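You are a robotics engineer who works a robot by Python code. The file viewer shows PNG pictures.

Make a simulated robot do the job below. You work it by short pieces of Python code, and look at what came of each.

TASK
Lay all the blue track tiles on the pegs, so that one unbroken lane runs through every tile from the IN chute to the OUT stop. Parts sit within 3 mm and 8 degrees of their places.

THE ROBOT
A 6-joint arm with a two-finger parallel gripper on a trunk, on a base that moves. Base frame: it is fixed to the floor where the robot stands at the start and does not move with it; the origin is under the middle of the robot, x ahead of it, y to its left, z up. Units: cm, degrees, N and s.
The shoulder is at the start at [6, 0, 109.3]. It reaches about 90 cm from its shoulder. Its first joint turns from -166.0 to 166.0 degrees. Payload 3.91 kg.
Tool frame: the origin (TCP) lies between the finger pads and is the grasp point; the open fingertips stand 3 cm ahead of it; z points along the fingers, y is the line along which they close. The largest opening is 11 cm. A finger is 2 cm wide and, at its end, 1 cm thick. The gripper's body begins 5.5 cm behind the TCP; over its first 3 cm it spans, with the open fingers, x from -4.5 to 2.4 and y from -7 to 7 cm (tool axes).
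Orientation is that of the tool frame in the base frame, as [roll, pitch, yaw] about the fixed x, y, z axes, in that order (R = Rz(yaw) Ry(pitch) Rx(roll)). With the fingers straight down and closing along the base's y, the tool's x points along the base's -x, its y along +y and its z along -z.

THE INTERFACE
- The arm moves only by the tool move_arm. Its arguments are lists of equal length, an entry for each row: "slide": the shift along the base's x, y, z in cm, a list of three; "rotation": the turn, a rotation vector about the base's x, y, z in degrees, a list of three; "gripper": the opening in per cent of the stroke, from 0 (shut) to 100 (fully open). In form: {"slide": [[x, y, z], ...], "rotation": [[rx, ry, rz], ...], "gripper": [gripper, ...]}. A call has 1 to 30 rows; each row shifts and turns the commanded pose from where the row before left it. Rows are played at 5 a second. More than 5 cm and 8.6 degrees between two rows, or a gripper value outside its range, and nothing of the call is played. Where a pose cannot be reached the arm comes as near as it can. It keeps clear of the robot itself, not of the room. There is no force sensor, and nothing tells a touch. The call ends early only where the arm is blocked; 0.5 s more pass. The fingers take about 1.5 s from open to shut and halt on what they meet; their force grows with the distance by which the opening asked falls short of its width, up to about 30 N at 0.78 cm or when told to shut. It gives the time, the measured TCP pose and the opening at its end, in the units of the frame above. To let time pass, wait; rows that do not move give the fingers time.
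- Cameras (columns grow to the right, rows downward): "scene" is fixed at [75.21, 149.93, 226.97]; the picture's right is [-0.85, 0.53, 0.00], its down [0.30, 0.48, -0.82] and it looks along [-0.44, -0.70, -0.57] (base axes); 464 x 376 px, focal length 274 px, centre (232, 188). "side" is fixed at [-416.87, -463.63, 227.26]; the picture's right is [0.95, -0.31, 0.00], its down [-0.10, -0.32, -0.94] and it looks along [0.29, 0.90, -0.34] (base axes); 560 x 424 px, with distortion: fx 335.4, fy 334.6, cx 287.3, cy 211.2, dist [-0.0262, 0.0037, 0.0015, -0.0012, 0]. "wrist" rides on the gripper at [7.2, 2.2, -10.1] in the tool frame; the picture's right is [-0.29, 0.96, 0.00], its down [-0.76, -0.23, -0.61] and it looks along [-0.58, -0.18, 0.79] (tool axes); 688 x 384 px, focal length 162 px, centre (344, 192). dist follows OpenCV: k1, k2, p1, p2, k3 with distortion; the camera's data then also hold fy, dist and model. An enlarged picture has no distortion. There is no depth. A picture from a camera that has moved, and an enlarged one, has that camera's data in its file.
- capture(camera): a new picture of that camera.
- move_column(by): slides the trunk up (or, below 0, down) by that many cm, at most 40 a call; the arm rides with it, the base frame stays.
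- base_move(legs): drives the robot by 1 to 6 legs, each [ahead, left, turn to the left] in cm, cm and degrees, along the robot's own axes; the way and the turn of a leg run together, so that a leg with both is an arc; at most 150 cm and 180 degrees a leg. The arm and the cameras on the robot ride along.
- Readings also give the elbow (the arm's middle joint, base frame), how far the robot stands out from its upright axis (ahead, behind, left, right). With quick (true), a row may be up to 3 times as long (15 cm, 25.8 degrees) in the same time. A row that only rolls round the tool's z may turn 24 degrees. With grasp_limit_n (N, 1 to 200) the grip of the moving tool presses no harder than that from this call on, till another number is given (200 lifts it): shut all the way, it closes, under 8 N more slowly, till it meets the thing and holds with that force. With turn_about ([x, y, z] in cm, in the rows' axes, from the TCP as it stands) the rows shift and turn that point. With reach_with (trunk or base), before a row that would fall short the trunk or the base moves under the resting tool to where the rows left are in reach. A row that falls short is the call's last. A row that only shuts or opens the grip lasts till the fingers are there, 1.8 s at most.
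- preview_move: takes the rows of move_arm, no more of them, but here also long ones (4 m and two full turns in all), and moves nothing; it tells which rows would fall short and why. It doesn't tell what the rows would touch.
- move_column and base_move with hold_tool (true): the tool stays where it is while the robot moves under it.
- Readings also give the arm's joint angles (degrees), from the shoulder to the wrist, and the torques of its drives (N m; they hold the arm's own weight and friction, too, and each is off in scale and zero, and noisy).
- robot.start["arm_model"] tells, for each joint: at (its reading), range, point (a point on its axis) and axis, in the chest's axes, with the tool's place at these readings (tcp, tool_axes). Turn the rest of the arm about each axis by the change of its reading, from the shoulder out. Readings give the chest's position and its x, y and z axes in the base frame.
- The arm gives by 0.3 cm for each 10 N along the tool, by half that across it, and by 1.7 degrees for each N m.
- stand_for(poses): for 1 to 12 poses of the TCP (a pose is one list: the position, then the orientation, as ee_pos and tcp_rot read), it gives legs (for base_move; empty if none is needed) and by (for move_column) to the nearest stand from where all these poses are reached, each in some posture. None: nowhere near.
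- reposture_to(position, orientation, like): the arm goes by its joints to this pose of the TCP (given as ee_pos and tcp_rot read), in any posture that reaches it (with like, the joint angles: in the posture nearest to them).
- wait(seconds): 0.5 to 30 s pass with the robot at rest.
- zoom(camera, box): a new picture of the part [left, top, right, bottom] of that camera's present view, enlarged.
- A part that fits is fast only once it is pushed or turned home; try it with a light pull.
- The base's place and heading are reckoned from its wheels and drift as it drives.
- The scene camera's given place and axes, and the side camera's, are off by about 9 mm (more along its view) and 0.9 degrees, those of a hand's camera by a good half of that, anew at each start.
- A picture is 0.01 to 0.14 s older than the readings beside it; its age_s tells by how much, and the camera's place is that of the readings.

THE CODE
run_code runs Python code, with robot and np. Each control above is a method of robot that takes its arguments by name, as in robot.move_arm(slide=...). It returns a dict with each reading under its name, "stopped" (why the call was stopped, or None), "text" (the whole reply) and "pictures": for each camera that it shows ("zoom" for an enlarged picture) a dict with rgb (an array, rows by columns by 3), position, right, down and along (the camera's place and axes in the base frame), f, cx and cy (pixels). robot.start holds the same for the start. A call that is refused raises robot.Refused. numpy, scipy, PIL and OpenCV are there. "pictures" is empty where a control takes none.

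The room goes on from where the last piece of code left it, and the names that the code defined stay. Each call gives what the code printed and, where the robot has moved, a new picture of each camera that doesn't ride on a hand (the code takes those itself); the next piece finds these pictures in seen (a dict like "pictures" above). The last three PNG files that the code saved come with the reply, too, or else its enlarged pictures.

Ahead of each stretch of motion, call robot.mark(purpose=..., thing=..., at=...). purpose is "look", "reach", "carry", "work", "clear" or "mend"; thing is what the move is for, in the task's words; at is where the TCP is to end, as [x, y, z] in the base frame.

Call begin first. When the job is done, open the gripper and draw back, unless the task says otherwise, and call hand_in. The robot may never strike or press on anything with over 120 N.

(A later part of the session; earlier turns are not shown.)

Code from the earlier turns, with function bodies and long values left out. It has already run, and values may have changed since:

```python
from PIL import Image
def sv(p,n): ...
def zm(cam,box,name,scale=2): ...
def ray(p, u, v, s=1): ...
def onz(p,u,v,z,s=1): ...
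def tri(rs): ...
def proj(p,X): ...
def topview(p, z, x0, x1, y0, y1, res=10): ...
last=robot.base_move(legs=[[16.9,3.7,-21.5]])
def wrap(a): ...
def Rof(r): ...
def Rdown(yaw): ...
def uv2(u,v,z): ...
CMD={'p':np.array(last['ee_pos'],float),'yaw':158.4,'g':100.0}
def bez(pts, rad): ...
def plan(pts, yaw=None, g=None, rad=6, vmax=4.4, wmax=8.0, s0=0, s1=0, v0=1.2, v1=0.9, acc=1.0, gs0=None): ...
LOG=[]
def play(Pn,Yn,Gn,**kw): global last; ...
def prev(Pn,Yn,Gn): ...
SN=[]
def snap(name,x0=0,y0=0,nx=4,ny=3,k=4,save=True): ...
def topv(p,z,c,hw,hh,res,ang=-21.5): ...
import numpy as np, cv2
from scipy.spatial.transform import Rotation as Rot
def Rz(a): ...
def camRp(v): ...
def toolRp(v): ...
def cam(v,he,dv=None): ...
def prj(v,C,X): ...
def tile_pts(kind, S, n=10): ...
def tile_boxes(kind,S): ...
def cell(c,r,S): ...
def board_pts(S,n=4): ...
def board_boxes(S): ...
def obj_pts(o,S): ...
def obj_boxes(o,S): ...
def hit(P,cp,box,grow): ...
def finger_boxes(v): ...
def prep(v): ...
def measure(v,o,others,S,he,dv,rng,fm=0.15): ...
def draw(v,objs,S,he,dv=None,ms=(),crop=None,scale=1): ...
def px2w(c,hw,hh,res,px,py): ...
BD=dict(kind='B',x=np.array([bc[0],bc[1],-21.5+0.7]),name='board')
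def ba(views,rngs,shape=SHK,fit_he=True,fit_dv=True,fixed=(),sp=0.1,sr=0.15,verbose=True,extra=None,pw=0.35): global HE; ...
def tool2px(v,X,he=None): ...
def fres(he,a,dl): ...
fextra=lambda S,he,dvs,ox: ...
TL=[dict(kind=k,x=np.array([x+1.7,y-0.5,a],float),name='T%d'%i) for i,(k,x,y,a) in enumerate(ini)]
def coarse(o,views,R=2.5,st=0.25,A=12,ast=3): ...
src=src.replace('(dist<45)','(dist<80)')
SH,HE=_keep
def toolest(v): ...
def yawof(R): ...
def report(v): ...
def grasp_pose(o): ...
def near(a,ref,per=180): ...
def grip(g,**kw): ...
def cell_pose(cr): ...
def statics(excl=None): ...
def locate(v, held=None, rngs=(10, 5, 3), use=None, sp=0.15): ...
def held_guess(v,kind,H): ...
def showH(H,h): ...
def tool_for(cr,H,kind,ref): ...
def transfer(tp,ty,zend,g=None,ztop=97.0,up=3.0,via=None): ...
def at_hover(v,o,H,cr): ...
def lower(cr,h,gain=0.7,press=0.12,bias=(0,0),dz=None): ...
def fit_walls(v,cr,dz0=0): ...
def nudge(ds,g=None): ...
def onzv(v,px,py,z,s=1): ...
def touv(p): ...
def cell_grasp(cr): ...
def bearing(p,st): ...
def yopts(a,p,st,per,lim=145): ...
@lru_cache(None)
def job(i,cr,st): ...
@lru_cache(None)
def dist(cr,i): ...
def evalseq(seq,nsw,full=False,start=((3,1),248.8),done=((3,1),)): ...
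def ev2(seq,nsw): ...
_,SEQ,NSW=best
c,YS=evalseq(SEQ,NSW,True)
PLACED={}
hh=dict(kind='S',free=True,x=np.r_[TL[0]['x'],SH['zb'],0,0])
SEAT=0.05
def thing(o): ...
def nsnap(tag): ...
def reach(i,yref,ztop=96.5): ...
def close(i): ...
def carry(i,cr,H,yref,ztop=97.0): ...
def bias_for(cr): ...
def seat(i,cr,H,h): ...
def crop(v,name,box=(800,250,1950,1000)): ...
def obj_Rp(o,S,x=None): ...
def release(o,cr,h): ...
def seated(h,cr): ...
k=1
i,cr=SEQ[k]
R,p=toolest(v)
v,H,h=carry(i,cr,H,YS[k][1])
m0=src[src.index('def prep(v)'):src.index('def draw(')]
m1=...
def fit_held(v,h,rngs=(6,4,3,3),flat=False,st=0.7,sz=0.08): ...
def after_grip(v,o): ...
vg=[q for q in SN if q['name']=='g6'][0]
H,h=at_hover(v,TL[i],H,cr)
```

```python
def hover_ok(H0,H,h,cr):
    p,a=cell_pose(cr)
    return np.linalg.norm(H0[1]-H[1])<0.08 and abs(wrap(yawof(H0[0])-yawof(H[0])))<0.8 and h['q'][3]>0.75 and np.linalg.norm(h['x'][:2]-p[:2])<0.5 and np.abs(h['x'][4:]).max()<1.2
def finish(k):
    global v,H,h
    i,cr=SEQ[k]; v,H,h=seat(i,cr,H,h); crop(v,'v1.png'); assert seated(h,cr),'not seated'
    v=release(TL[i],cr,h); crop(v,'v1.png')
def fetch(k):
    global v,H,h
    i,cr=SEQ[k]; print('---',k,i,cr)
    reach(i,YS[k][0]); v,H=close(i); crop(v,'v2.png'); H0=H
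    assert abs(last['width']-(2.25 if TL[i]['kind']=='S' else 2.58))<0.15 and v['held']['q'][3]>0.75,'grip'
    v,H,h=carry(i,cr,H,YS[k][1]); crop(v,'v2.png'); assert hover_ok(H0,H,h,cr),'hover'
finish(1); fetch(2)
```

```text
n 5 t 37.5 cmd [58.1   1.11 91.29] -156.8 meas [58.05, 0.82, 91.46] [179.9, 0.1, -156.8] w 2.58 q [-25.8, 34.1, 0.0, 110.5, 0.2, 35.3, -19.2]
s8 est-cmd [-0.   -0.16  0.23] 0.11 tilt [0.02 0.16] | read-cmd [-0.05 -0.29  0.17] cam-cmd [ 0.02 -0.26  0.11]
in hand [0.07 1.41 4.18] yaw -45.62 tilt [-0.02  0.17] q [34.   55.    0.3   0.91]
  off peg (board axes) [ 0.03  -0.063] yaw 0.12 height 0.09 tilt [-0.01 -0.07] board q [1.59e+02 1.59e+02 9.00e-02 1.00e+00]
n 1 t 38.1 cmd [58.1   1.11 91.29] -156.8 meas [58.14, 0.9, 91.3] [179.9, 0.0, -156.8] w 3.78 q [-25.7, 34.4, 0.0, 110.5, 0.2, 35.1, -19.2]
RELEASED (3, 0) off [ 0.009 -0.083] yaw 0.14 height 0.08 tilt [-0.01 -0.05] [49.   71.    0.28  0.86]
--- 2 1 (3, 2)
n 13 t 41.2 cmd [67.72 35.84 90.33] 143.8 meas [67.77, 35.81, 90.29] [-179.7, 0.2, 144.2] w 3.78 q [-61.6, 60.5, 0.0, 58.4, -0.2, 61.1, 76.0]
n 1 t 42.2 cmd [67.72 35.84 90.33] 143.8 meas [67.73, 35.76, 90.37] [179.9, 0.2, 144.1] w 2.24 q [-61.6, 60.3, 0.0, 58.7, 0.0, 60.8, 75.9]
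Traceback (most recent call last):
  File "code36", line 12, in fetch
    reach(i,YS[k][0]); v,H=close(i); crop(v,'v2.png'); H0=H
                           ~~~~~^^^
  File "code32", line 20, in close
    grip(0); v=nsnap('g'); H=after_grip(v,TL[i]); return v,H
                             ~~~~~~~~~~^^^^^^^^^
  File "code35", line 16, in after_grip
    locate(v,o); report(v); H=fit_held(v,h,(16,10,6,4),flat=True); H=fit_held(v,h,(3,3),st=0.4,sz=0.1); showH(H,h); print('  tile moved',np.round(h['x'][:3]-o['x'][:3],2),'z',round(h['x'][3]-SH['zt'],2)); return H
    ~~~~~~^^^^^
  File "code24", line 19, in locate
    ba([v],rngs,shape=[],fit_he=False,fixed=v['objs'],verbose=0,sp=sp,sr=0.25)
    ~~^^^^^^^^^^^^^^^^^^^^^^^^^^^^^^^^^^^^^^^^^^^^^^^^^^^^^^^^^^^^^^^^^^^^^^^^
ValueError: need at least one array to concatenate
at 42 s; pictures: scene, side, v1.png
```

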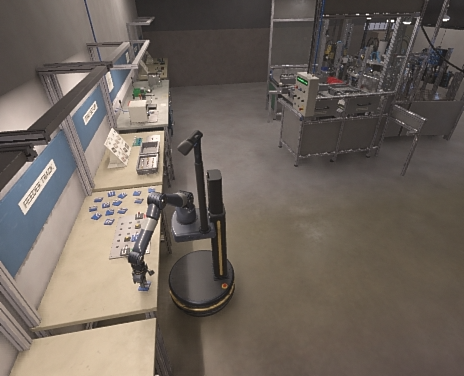

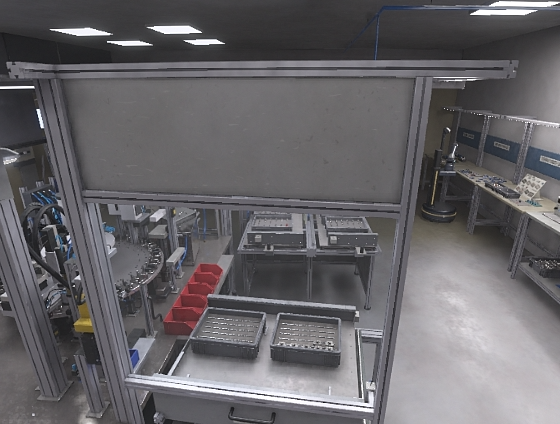

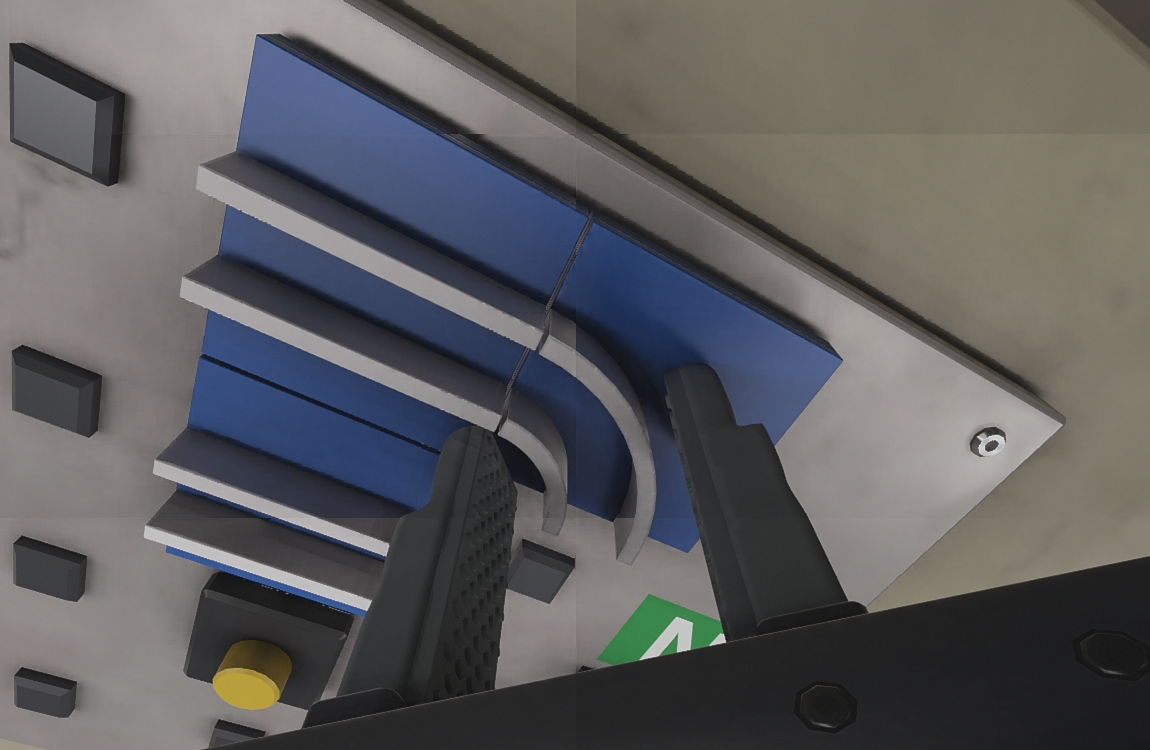

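```python
_loc=locate
def locate(v,held=None,**kw):
    try: _loc(v,held,**kw)
    except ValueError: v['dv']=np.zeros(6); print('no references')
k=2; i,cr=SEQ[k]; v=SN[-1]; H=H0=after_grip(v,TL[i]); assert v['held']['q'][3]>0.75
v,H,h=carry(i,cr,H,YS[k][1]); crop(v,'v2.png'); assert hover_ok(H0,H,h,cr)
COMP=np.array([-0.015,0.04])
def seat(i,cr,H,h):
    h2=dict(h,x=h['x'].copy()); h2['x'][:2]-=Rz(BD['x'][2])[:2,:2]@COMP
    lower(cr,h2,gain=1.0,press=0.13-SEAT,bias=bias_for(cr))
    v=nsnap('s'); H,h=at_hover(v,TL[i],H,cr); return v,H,h
finish(2)
```

```text
no references
g10 est-cmd [ 0.08 -0.03 -0.01] 0.29 tilt [0.14 0.  ] | read-cmd [ 0.01 -0.08  0.04] cam-cmd [ 0.08 -0.03 -0.01]
in hand [0.17 0.01 4.24] yaw 179.98 tilt [-0.13  0.1 ] q [50.   58.    0.24  1.  ]
  tile moved [0.02 0.21 0.31] z -0.02
n 15 t 45.8 cmd [53.13 -8.92 94.55] 68.8 meas [53.09, -9.07, 94.73] [-180.0, 0.0, 69.1] w 2.24 q [-7.8, 25.0, 0.0, 117.4, 0.2, 37.5, 97.1]
h11 est-cmd [-0.05 -0.09  0.02] 0.33 tilt [0.15 0.11] | read-cmd [-0.04 -0.15  0.18] cam-cmd [-0.15 -0.12 -0.11]
in hand [0.18 0.   4.27] yaw 179.93 tilt [-0.24  0.22] q [53.   58.    0.28  1.  ]
  off peg (board axes) [-0.008  0.06 ] yaw 0.38 height 3.04 tilt [ 0.41 -0.03] board q [116.   116.     0.14   1.  ]
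n 5 t 47.0 cmd [53.12 -8.94 91.43] 68.5 meas [53.16, -9.17, 91.4] [180.0, 0.0, 68.7] w 2.24 q [-7.6, 30.2, 0.0, 118.1, 0.1, 31.7, 97.4]
s12 est-cmd [-0.03 -0.13  0.21] 0.18 tilt [0.09 0.08] | read-cmd [ 0.04 -0.23 -0.03] cam-cmd [-0.09 -0.21  0.05]
in hand [ 0.17 -0.    4.27] yaw 180.0 tilt [-0.18  0.25] q [47.   58.    0.25  0.98]
  off peg (board axes) [0.015 0.003] yaw -0.14 height 0.12 tilt [0.34 0.08] board q [93.   93.    0.18  1.  ]
n 1 t 47.7 cmd [53.12 -8.94 91.43] 68.5 meas [53.04, -9.08, 91.41] [-179.9, 0.0, 68.7] w 3.77 q [-7.7, 30.4, 0.0, 118.2, 0.1, 31.5, 97.5]
RELEASED (3, 2) off [ 0.03  -0.018] yaw -0.12 height 0.1 tilt [0.39 0.08] [56.   67.    0.32  0.96]
at 48 s; pictures: scene, side, v2.png, v1.png
```

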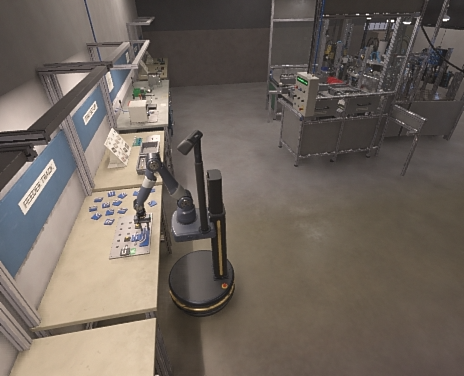

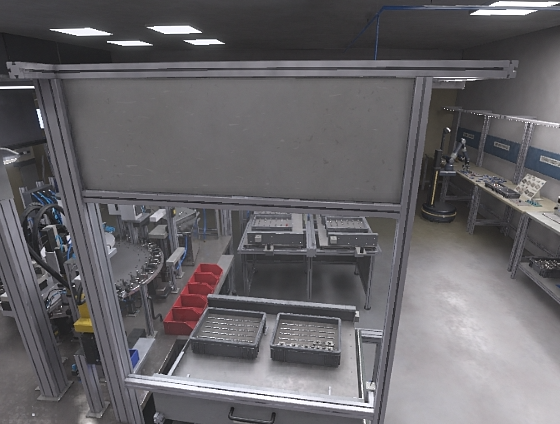

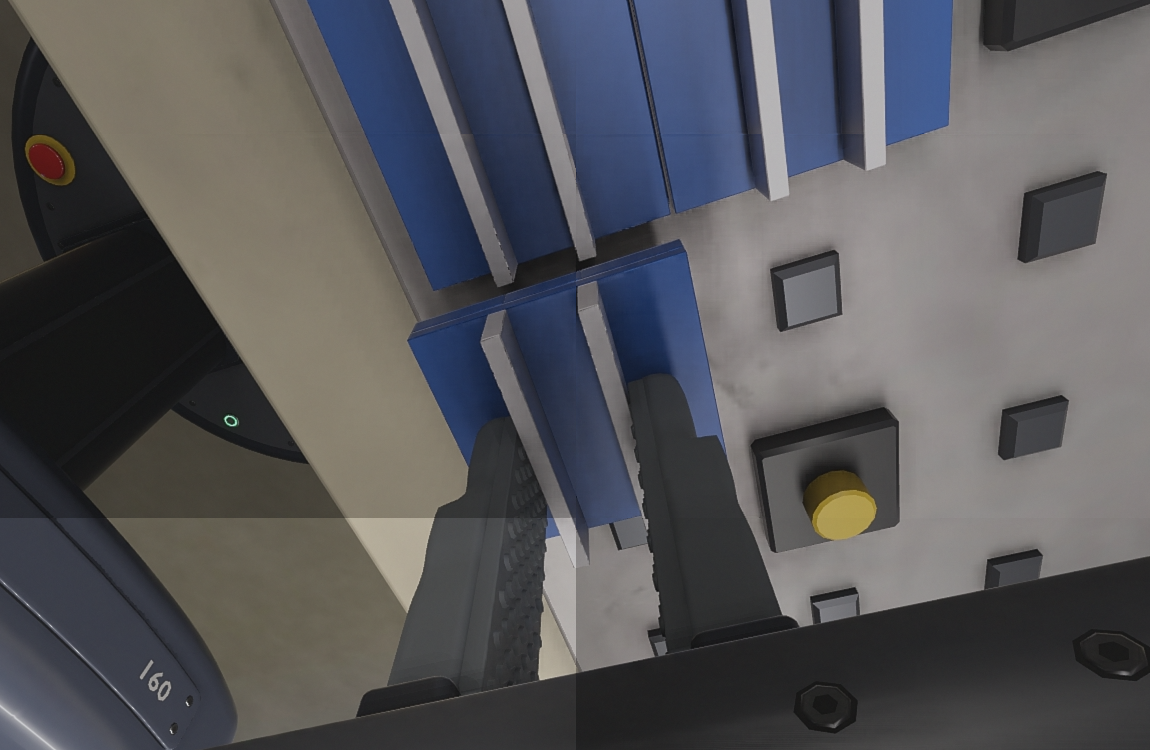

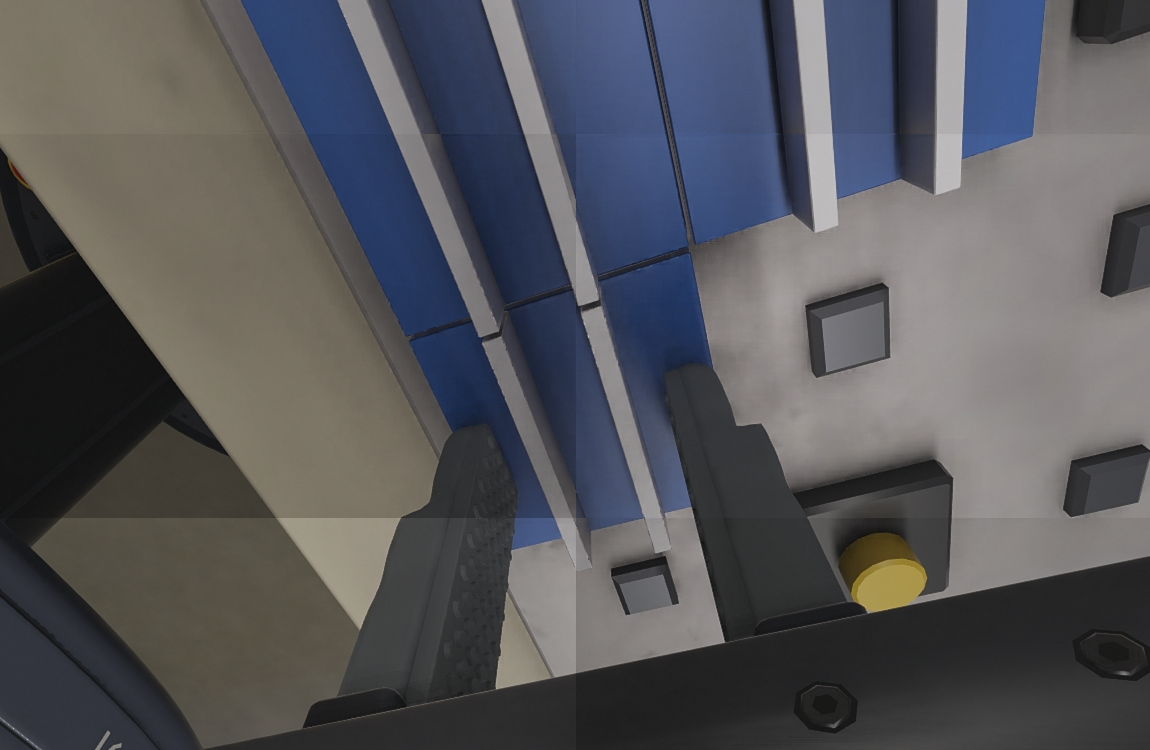

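```python
fetch(3); finish(3)
```

```text
--- 3 7 (2, 4)
n 17 t 52.2 cmd [ 43.43 -61.63  90.33] 101.3 meas [43.38, -61.77, 90.33] [180.0, 0.0, 101.6] w 3.77 q [49.8, 68.6, 0.0, 41.8, 0.1, 69.5, 7.0]
n 1 t 53.3 cmd [ 43.43 -61.63  90.33] 101.3 meas [43.33, -61.77, 90.36] [-179.9, -0.1, 101.6] w 2.58 q [49.8, 68.6, 0.0, 41.7, 0.1, 69.8, 6.9]
g14 est-cmd [-0.06 -0.07  0.01] 0.39 tilt [0.12 0.18] | read-cmd [-0.1  -0.14  0.03] cam-cmd [-0.11 -0.25  0.04]
in hand [-0.04  1.41  4.23] yaw -44.03 tilt [0.15 0.13] q [56.   57.    0.22  0.96]
  tile moved [ 0.05  0.05 -0.58] z 0.01
n 13 t 57.1 cmd [ 53.18 -22.68  94.53] 114.8 meas [53.06, -22.96, 94.68] [179.8, -0.1, 114.7] w 2.55 q [13.8, 30.9, 0.0, 106.7, 0.3, 42.4, 29.8]
h15 est-cmd [-0.1  -0.13  0.2 ] -0.06 tilt [0.15 0.23] | read-cmd [-0.12 -0.28  0.15] cam-cmd [-0.14 -0.21  0.1 ]
in hand [-0.04  1.41  4.23] yaw -44.04 tilt [0.19 0.16] q [56.   57.    0.25  0.98]
  off peg (board axes) [-0.03  -0.007] yaw -0.06 height 3.26 tilt [-0.01 -0.09] board q [1.31e+02 1.31e+02 1.10e-01 9.90e-01]
n 5 t 58.4 cmd [ 53.21 -22.64  91.2 ] 114.9 meas [53.15, -22.88, 91.24] [179.9, -0.2, 115.2] w 2.58 q [13.7, 35.8, 0.0, 107.1, 0.2, 37.2, 29.4]
s16 est-cmd [-0.06 -0.18  0.28] 0.4 tilt [0.01 0.23] | read-cmd [-0.06 -0.24  0.04] cam-cmd [-0.17 -0.22  0.23]
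in hand [-0.05  1.41  4.17] yaw -44.01 tilt [0.31 0.13] q [50.   55.    0.27  0.9 ]
  off peg (board axes) [0.025 0.02 ] yaw 0.43 height 0.05 tilt [-0.1  -0.02] board q [1.13e+02 1.13e+02 1.10e-01 1.00e+00]
n 1 t 59.0 cmd [ 53.21 -22.64  91.2 ] 114.9 meas [53.28, -22.81, 91.15] [180.0, -0.2, 115.2] w 3.77 q [13.6, 36.1, 0.0, 107.1, 0.1, 36.9, 29.5]
RELEASED (2, 4) off [0.021 0.026] yaw 0.44 height 0.05 tilt [-0.13 -0.01] [61.   70.    0.16  0.97]
at 59 s; pictures: scene, side, v2.png, v1.png
```

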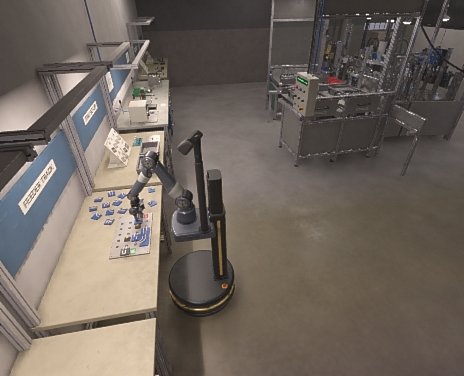

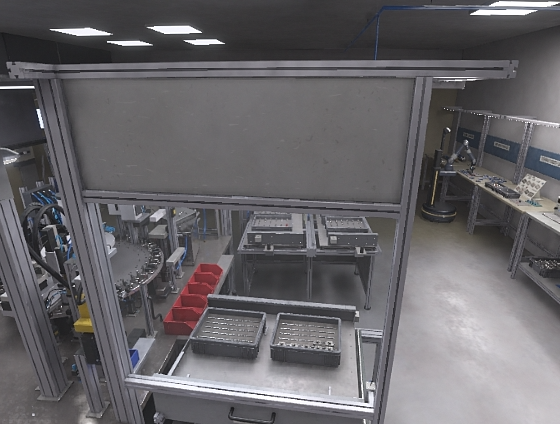

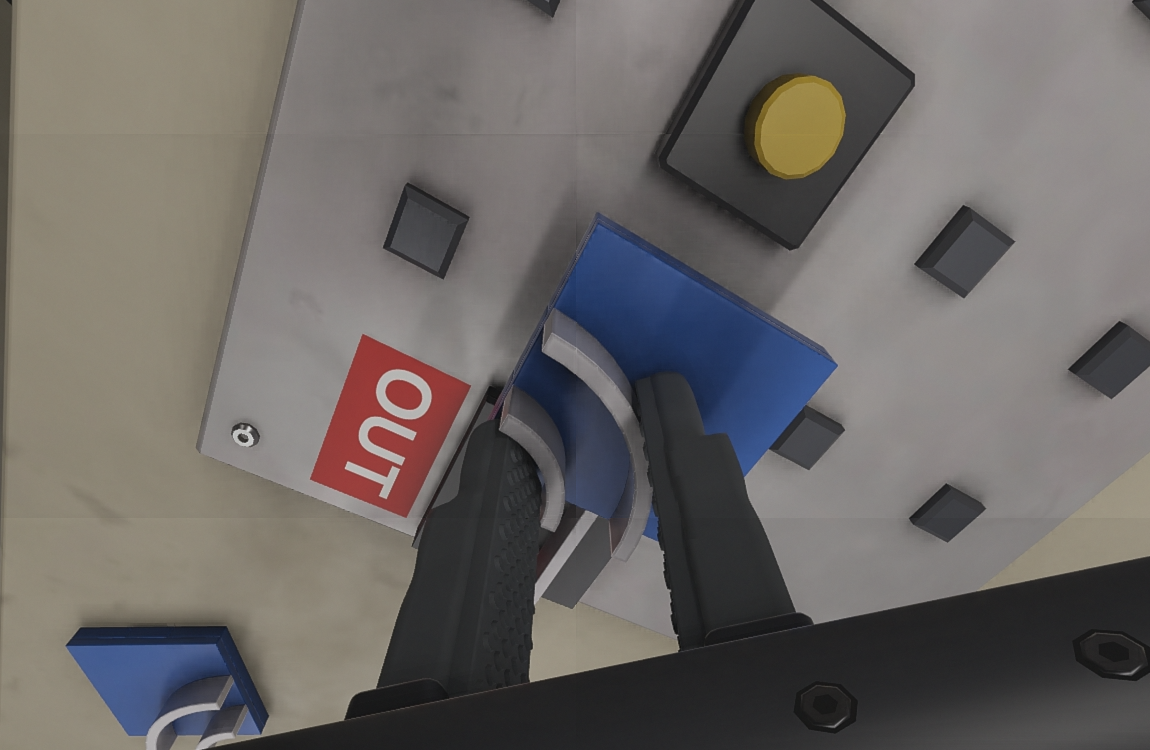

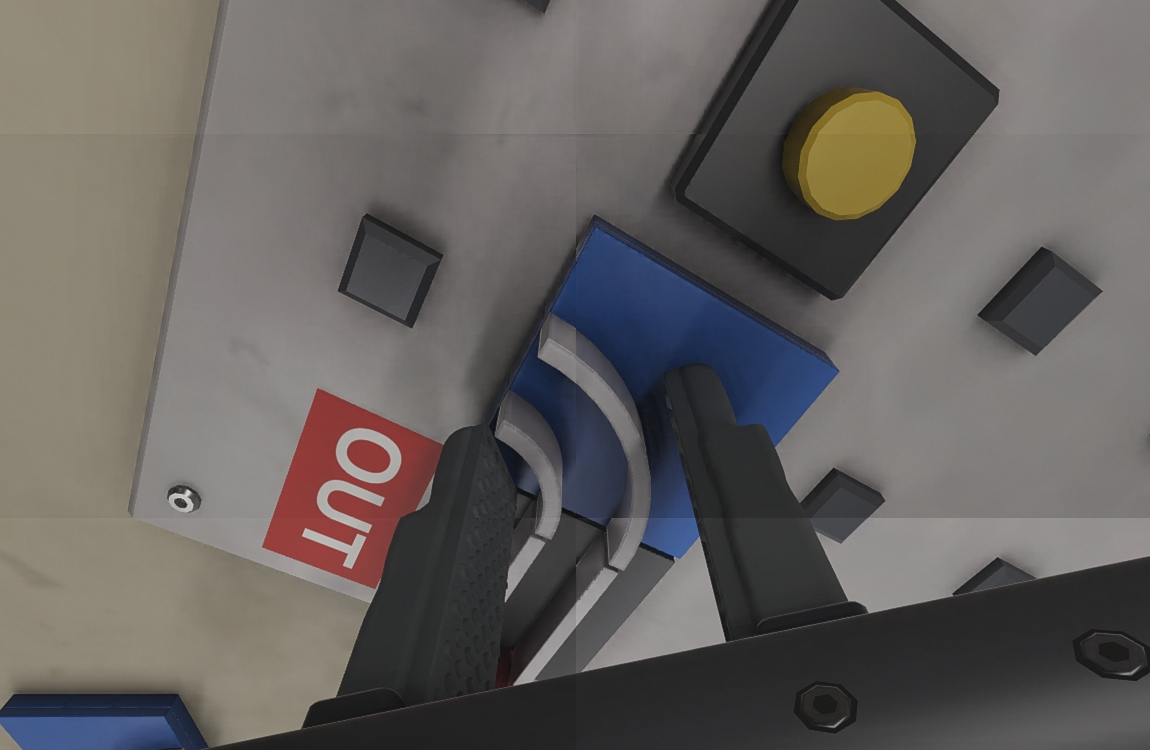

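```python
fetch(4); finish(4); fetch(5); finish(5)
```

```text
--- 4 6 (3, 3)
n 11 t 62.3 cmd [ 46.5  -49.52  90.33] 141.3 meas [46.31, -49.58, 90.29] [180.0, 0.2, 141.3] w 3.78 q [42.7, 53.9, 0.0, 72.1, 0.2, 53.9, -25.8]
n 1 t 63.8 cmd [ 46.5  -49.52  90.33] 141.3 meas [46.43, -49.6, 90.44] [179.7, -0.2, 141.4] w 2.25 q [42.6, 54.0, 0.0, 71.9, 0.2, 54.2, -25.6]
g18 est-cmd [-0.06  0.01  0.09] 0.17 tilt [0.08 0.26] | read-cmd [-0.07 -0.08  0.11] cam-cmd [-0.18 -0.14 -0.06]
in hand [-0.1  0.   4.3] yaw -179.99 tilt [0.07 0.24] q [50.   57.    0.18  0.98]
  tile moved [0.09 0.1  0.16] z 0.02
n 13 t 67.6 cmd [ 51.07 -14.27  94.61] 68.9 meas [50.85, -14.56, 94.58] [179.9, -0.1, 68.9] w 2.26 q [3.4, 24.8, 0.0, 117.9, 0.2, 37.3, 85.9]
h19 est-cmd [-0.16 -0.26 -0.03] 0.25 tilt [0.19 0.09] | read-cmd [-0.22 -0.29 -0.03] cam-cmd [-0.25 -0.37 -0.1 ]
in hand [-0.09 -0.    4.31] yaw -179.95 tilt [-0.07  0.29] q [53.   58.    0.3   0.92]
  off peg (board axes) [-0.041 -0.145] yaw 0.21 height 3.02 tilt [0.26 0.05] board q [99.   99.    0.16  1.  ]
n 5 t 68.8 cmd [ 51.16 -14.11  91.51] 68.7 meas [51.04, -14.45, 91.55] [180.0, 0.0, 68.9] w 2.23 q [2.8, 29.9, 0.0, 118.5, 0.1, 31.5, 86.5]
s20 est-cmd [-0.1  -0.25  0.14] 0.39 tilt [ 0.09 -0.09] | read-cmd [-0.12 -0.34  0.04] cam-cmd [-0.14 -0.25  0.06]
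in hand [-0.1 -0.   4.3] yaw -179.89 tilt [-0.02  0.21] q [46.   57.    0.25  0.96]
  off peg (board axes) [0.037 0.053] yaw 0.12 height 0.1 tilt [0.01 0.1 ] board q [106.   106.     0.18   1.  ]
n 1 t 69.6 cmd [ 51.16 -14.11  91.51] 68.7 meas [51.16, -14.28, 91.5] [180.0, 0.0, 68.9] w 3.74 q [2.7, 30.1, 0.0, 118.5, 0.0, 31.4, 86.8]
RELEASED (3, 3) off [0.043 0.056] yaw 0.17 height 0.08 tilt [0.09 0.12] [56.   67.    0.33  1.  ]
--- 5 4 (3, 4)
n 11 t 72.3 cmd [ 39.22 -40.49  90.33] 53.0 meas [39.03, -40.74, 90.24] [179.7, 0.0, 53.3] w 3.74 q [46.3, 42.4, 0.0, 96.8, 0.1, 40.6, 58.9]
n 1 t 73.4 cmd [ 39.22 -40.49  90.33] 53.0 meas [39.06, -40.77, 90.24] [179.8, 0.0, 53.3] w 2.59 q [46.3, 42.5, 0.0, 96.7, 0.1, 40.7, 58.9]
g22 est-cmd [-0.09 -0.3  -0.1 ] 0.13 tilt [ 0.14 -0.15] | read-cmd [-0.16 -0.28 -0.09] cam-cmd [-0.11 -0.26 -0.11]
in hand [ 0.12 -1.4   4.14] yaw 136.14 tilt [-0.07  0.22] q [58.   59.    0.17  0.98]
  tile moved [ 0.03 -0.07 -1.01] z -0.03
n 11 t 75.9 cmd [ 50.19 -19.47  94.45] 115.0 meas [50.22, -19.54, 94.36] [179.9, 0.0, 115.2] w 2.55 q [11.9, 26.9, 0.0, 114.5, 0.3, 38.5, 31.3]
h23 est-cmd [ 0.07 -0.03 -0.05] 0.13 tilt [0.15 0.16] | read-cmd [ 0.03 -0.07 -0.09] cam-cmd [ 0.09 -0.01 -0.12]
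in hand [ 0.13 -1.39  4.14] yaw 136.17 tilt [-0.2  0. ] q [51.   57.    0.21  0.94]
  off peg (board axes) [0.097 0.163] yaw 0.1 height 2.99 tilt [ 0.33 -0.06] board q [9.3e+01 9.3e+01 7.0e-02 1.0e+00]
n 5 t 77.2 cmd [ 50.05 -19.55  91.38] 114.9 meas [50.08, -19.71, 91.51] [179.8, 0.0, 115.1] w 2.55 q [12.3, 31.8, 0.0, 115.4, 0.5, 32.8, 30.8]
s24 est-cmd [ 0.05 -0.08  0.09] 0.13 tilt [0.17 0.2 ] | read-cmd [ 0.03 -0.16  0.13] cam-cmd [-0.08 -0.25  0.15]
in hand [ 0.13 -1.39  4.13] yaw 136.19 tilt [-0.16  0.1 ] q [42.   62.    0.18  0.9 ]
  off peg (board axes) [-0.025 -0.009] yaw 0.0 height 0.07 tilt [ 0.31 -0.01] board q [90.   90.    0.12  1.  ]
n 1 t 77.8 cmd [ 50.05 -19.55  91.38] 114.9 meas [49.95, -19.72, 91.33] [179.8, 0.0, 115.1] w 3.76 q [12.4, 31.9, 0.0, 115.5, 0.4, 32.6, 30.8]
RELEASED (3, 4) off [-0.027 -0.01 ] yaw -0.03 height 0.07 tilt [ 0.3  -0.01] [60.   81.    0.13  0.97]
at 78 s; pictures: scene, side, v2.png, v1.png
```

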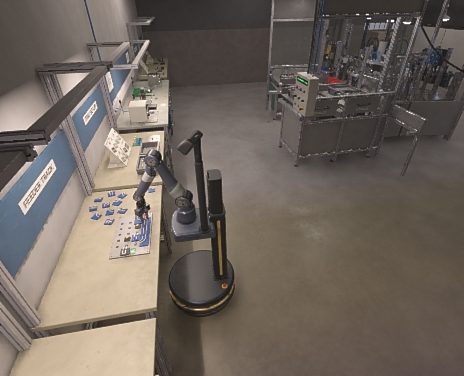

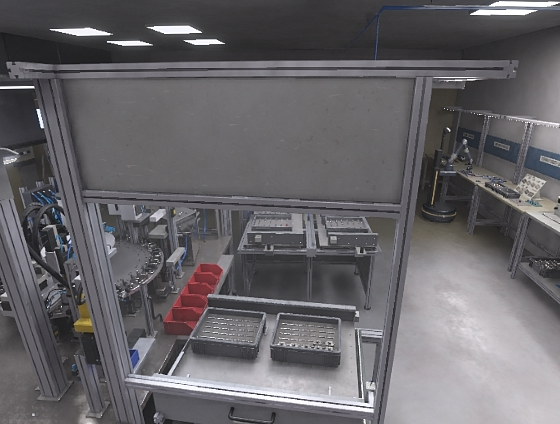

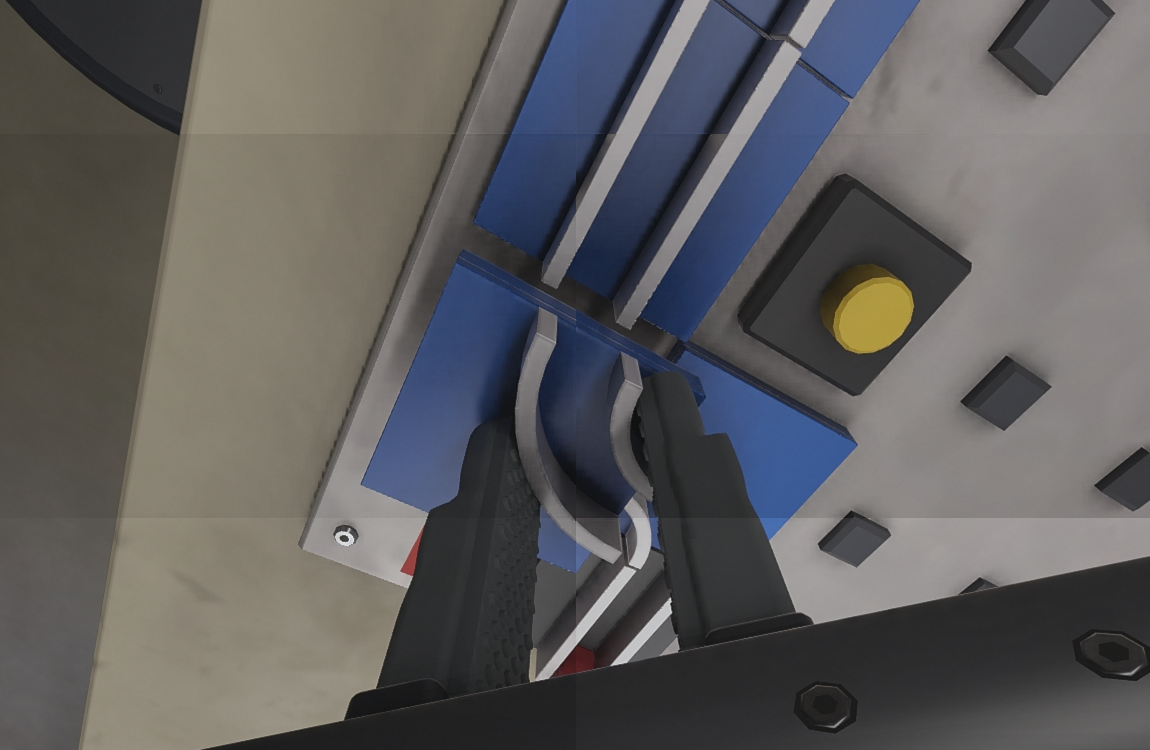

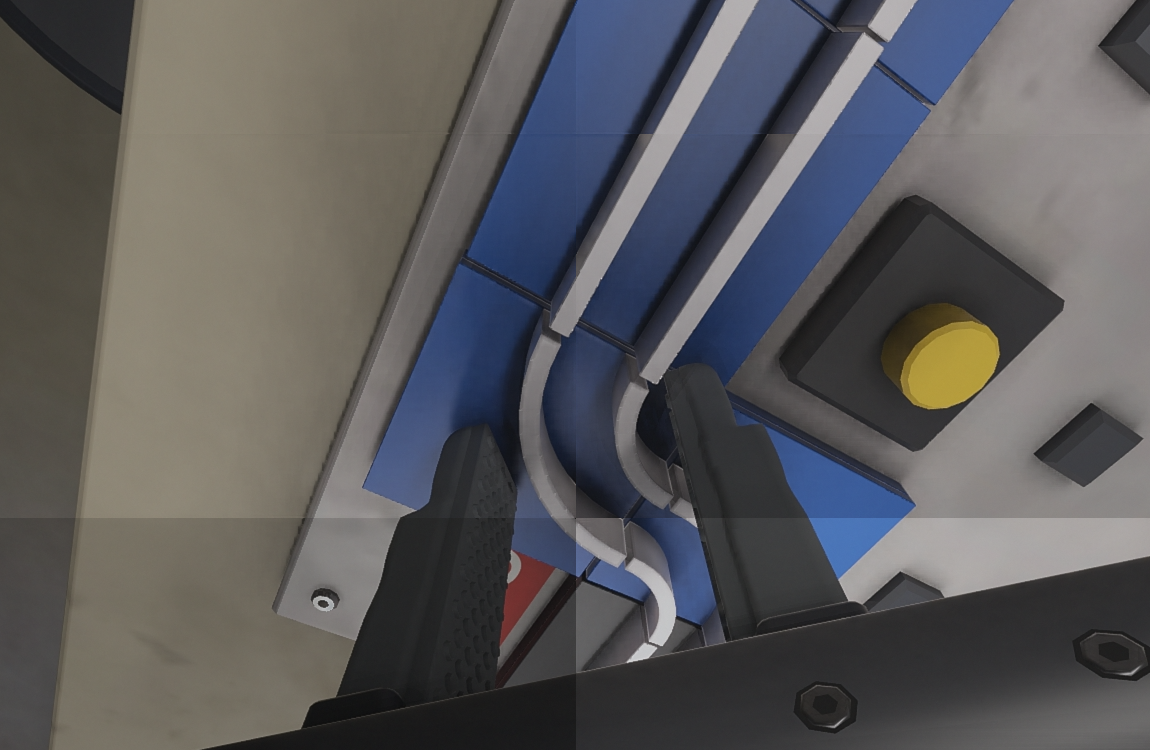

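```python
fetch(6); finish(6)
```

```text
--- 6 5 (2, 0)
n 15 t 81.8 cmd [ 31.15 -59.66  90.33] 118.8 meas [31.02, -59.78, 90.47] [-180.0, -0.2, 119.2] w 3.76 q [60.7, 60.8, 0.0, 57.7, 0.0, 61.6, -21.3]
n 1 t 82.9 cmd [ 31.15 -59.66  90.33] 118.8 meas [31.01, -59.75, 90.47] [179.9, -0.3, 119.2] w 2.56 q [60.7, 60.8, 0.0, 57.7, 0.0, 61.8, -21.3]
g26 est-cmd [-0.12  0.01  0.09] 0.45 tilt [0.03 0.34] | read-cmd [-0.14 -0.09  0.14] cam-cmd [-0.23 -0.04  0.03]
in hand [-0.32  1.4   4.33] yaw -40.1 tilt [0.28 0.19] q [50.   56.    0.2   0.86]
  tile moved [ 0.11 -0.09 -4.45] z -0.01
n 20 t 87.9 cmd [61.75 -0.13 94.64] 118.7 meas [61.5, -0.45, 94.57] [-180.0, -0.3, 119.2] w 2.55 q [-23.4, 33.0, 0.0, 103.1, 0.4, 44.0, 62.4]
h27 est-cmd [-0.16 -0.22  0.05] 0.5 tilt [-0.05  0.27] | read-cmd [-0.25 -0.32 -0.07] cam-cmd [-0.2  -0.22 -0.09]
in hand [-0.33  1.4   4.34] yaw -40.14 tilt [0.39 0.18] q [54.   57.    0.25  0.93]
  off peg (board axes) [-0.071 -0.105] yaw 0.54 height 3.09 tilt [-0.16  0.01] board q [28.   28.    0.48  1.  ]
n 5 t 89.2 cmd [ 6.185e+01 -1.000e-02  9.147e+01] 118.3 meas [61.61, -0.28, 91.91] [179.4, 0.3, 118.7] w 2.61 q [-23.7, 36.6, 0.0, 104.0, 0.1, 38.7, 63.5]
s28 est-cmd [-0.21 -0.2   0.51] 0.52 tilt [0.75 0.02] | read-cmd [-0.24 -0.27  0.44] cam-cmd [-0.19 -0.31  0.44]
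in hand [-0.29  1.38  4.29] yaw -40.21 tilt [ 0.3  -0.02] q [36.   62.    1.06  0.47]
  off peg (board axes) [-0.05   0.054] yaw 0.2 height 0.45 tilt [-0.23 -0.92] board q [17.  17.   0.5  1. ]
Traceback (most recent call last):
  File "code40", line 1, in <module>
    fetch(6); finish(6)
              ~~~~~~^^^
  File "code36", line 7, in finish
    i,cr=SEQ[k]; v,H,h=seat(i,cr,H,h); crop(v,'v1.png'); assert seated(h,cr),'not seated'
                                                                ~~~~~~^^^^^^
AssertionError: not seated
at 89 s; pictures: scene, side, v2.png, v1.png
```

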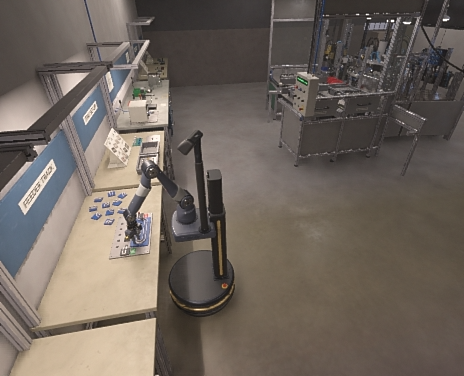

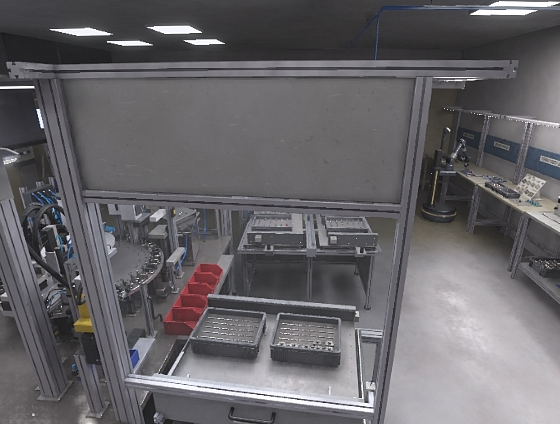

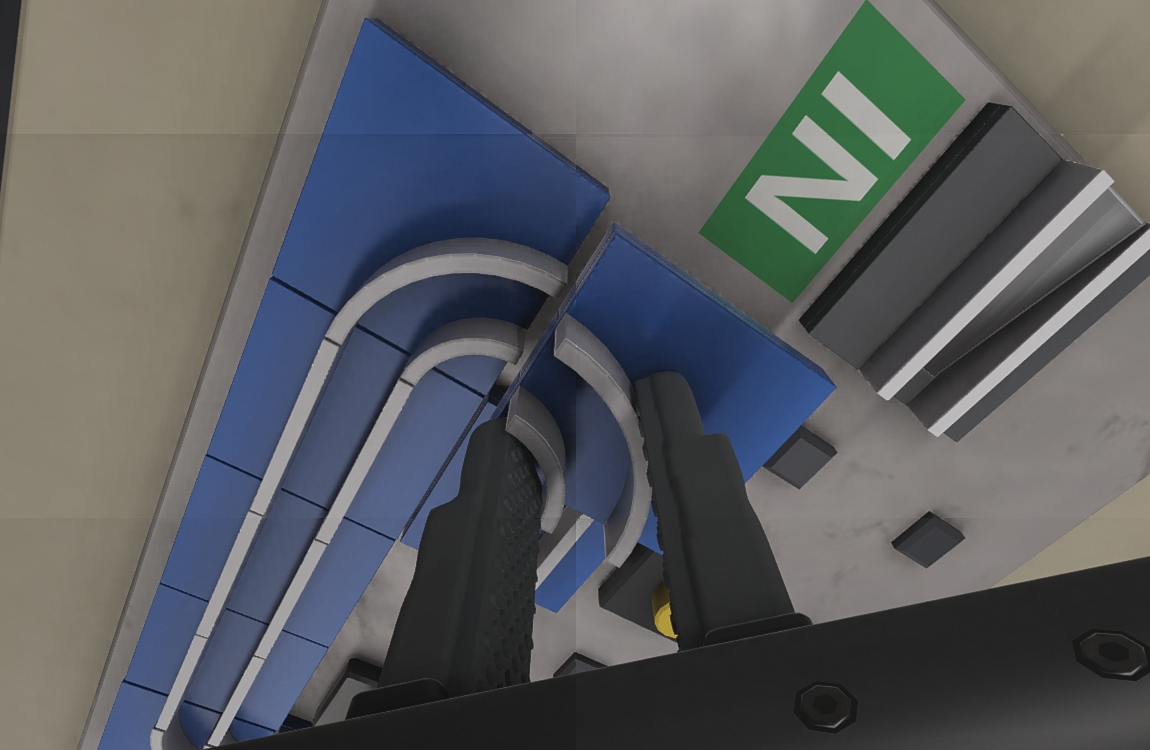

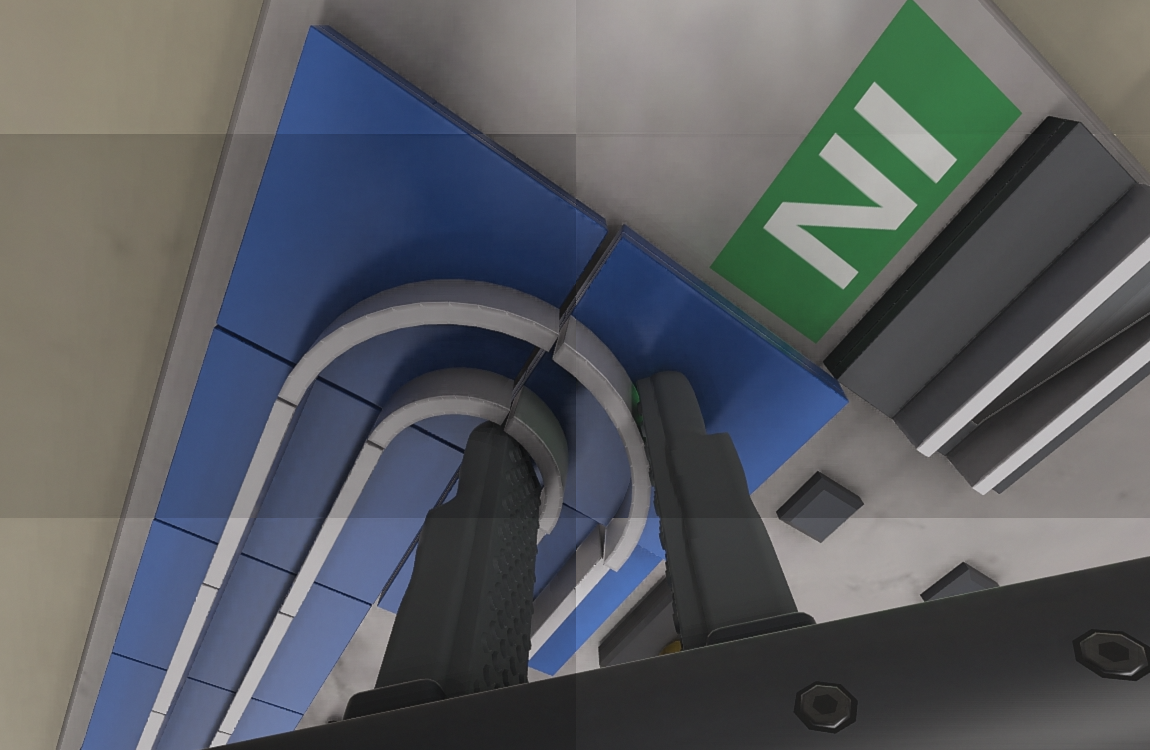

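```python
i,cr=SEQ[6]
hh=dict(h,x=h['x'].copy())
for _ in range(2): Hn=fit_held(v,hh,(12,8,5,3),st=5,sz=0.5)
showH(Hn,hh); p,a=cell_pose(cr); Ro,po=obj_Rp(hh,SH); Rb,pb=obj_Rp(BD,SH)
print('centre',np.round(Rb.T@(po-p),2),'yaw',round(near(hh['x'][2]-a,0),2))
for sx in(-1,1):
    for sy in(-1,1): print(np.round(Rb.T@(po+Ro@np.array([sx*SH['s'],sy*SH['s'],0])-p),2))
print(last['joint torques'],LOG[-2]['joint torques'])
Image.fromarray(draw(v,[hh],SH,HE,v['dv'],crop=(1250,430,1750,900),scale=2.2)).save('v2.png')
zm('wrist',[352,122,467,186],'v3.png',2)
# IN block corner at board level, from the hover picture
vh=[q for q in SN if q['name']=='h27'][0]
for q,z in(((800+800,250+320),SH['zb']+SEAT),((800+810,250+335),SH['zb']+SEAT+SH['hb']),((800+958,250+441),SH['zb']+SEAT+SH['hb'])): print(np.round(Rb.T@(onzv(vh,*q,z)-p),2))
```

```text
in hand [-0.37  1.55  4.1 ] yaw -39.64 tilt [ 0.13 -5.06] q [55.   69.    0.34  0.84]
centre [0.12 0.13 0.63] yaw -0.25
[3.06 3.04 1.05]
[ 3.05 -2.82  0.63]
[-2.8   3.08  0.64]
[-2.81 -2.78  0.22]
[0.65, -8.73, 0.54, -1.52, 0.08, -0.4, 0.26] [0.68, -12.41, 0.36, -3.61, 0.09, -0.17, 0.2]
[3.05 3.06 0.05]
[3.07 3.02 1.  ]
[8.88 3.09 1.  ]
at 89 s; pictures: v2.png, v3.png
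```

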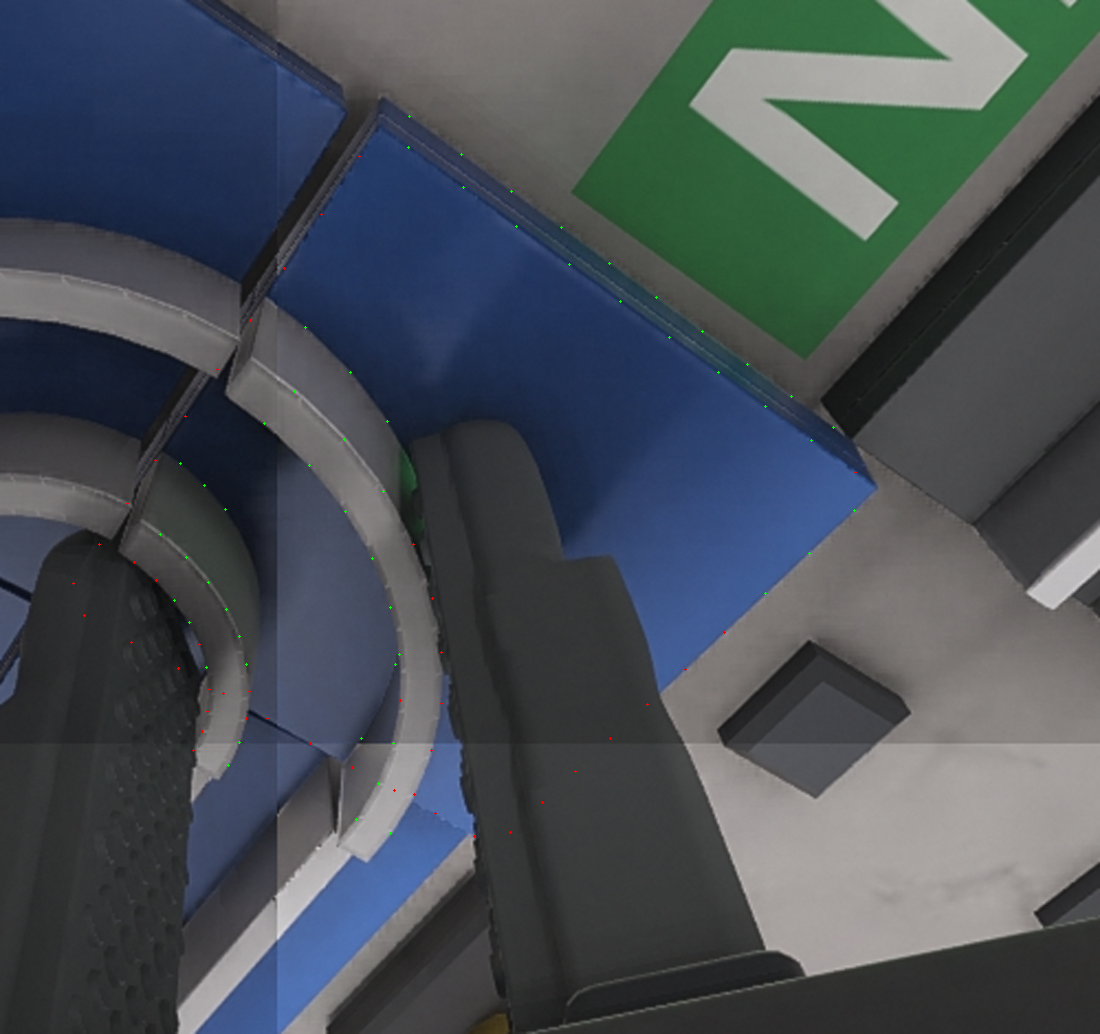

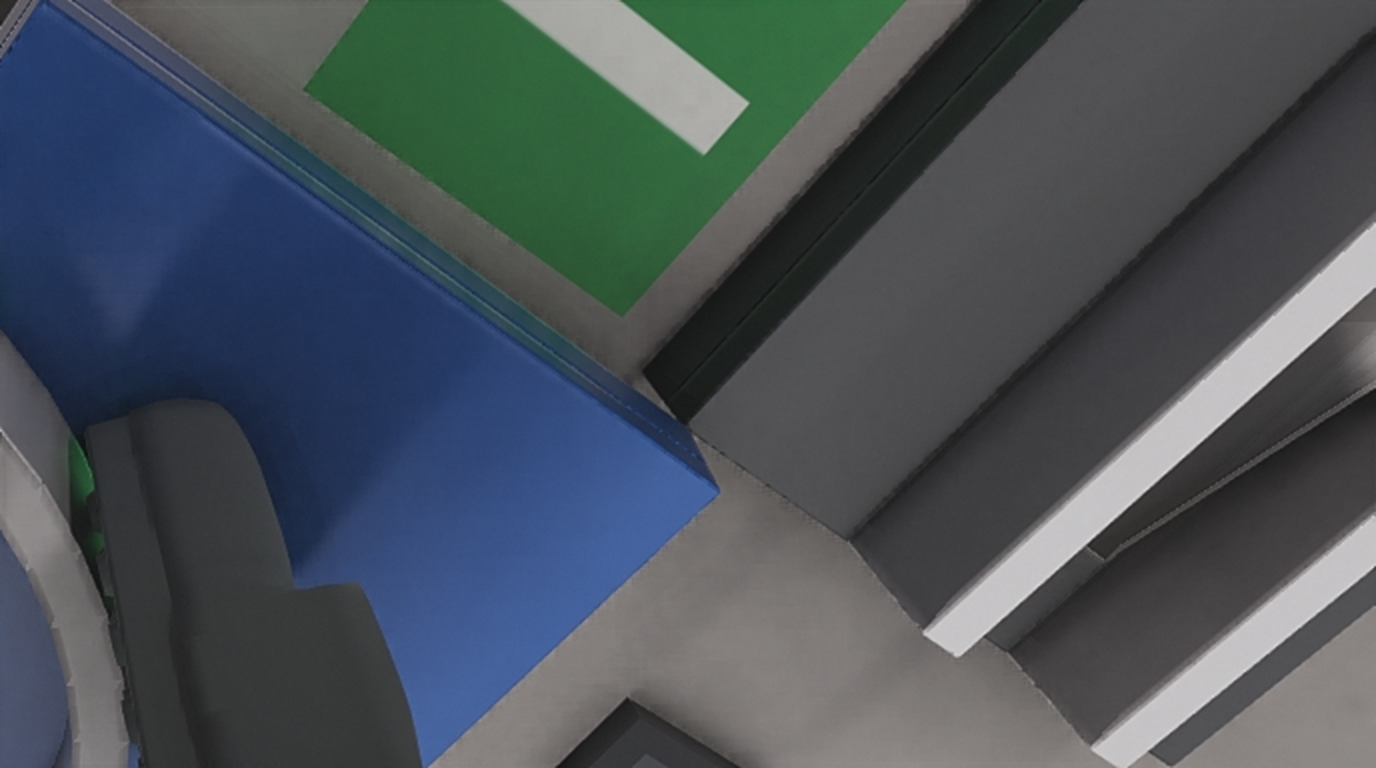

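```python
robot.mark(purpose='mend',thing=thing(TL[i]),at=(CMD['p']-[0,0,0]).round(1).tolist())
nudge([[0,0,0.6],[0,0,0.65]])
v=nsnap('m'); Hh=H0 if False else H
# start from the pose the tile had in the fingers before it caught
vh=[q for q in SN if q['name']=='h27'][0]; H=fit_held(vh,vh['held'],(3,))
v['dv']=np.zeros(6); v['held']=held_guess(v,'C',H); H=fit_held(v,v['held'],(12,8,5,3),st=3,sz=0.3)
H,h=at_hover(v,TL[i],H,cr)
Ro,po=obj_Rp(h,SH)
for sx in(-1,1):
    for sy in(-1,1): print(np.round(Rb.T@(po+Ro@np.array([sx*SH['s'],sy*SH['s'],0])-p),2))
Image.fromarray(draw(v,[h],SH,HE,v['dv'],crop=(1250,430,1750,900),scale=2.2)).save('v2.png')
for c_,o in PLACED.items():
    pp_,a_=cell_pose(c_); print(c_,np.round(Rb.T@(np.r_[o['x'][:2],pp_[2]]-pp_),2))
```

```text
n 2 t 90.1 cmd [ 6.185e+01 -1.000e-02  9.272e+01] 118.3 meas [61.8, -0.23, 92.63] [179.8, 0.1, 118.5] w 2.53 q [-23.7, 35.6, 0.0, 103.4, 0.0, 40.7, 63.6]
m29 est-cmd [-0.07 -0.21 -0.02] 0.43 tilt [0.25 0.04] | read-cmd [-0.05 -0.22 -0.09] cam-cmd [-0.13 -0.29 -0.09]
in hand [-0.38  1.38  4.33] yaw -39.33 tilt [-0.21  0.42] q [47.   55.    0.27  0.98]
  off peg (board axes) [0.128 0.021] yaw -0.77 height 1.12 tilt [0.02 0.22] board q [19.   19.    0.41  1.  ]
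[3.11 2.92 1.1 ]
[ 3.03 -2.96  1.11]
[-2.77  3.    1.12]
[-2.85 -2.88  1.13]
(3, 1) [ 0.02 -0.05  0.  ]
(2, 1) [ 0.03 -0.06  0.  ]
(3, 0) [ 0.01 -0.08  0.  ]
(3, 2) [ 0.03 -0.02  0.  ]
(2, 4) [0.02 0.03 0.  ]
(3, 3) [0.04 0.06 0.  ]
(3, 4) [-0.03 -0.01  0.  ]
at 90 s; pictures: scene, side, v2.png
```

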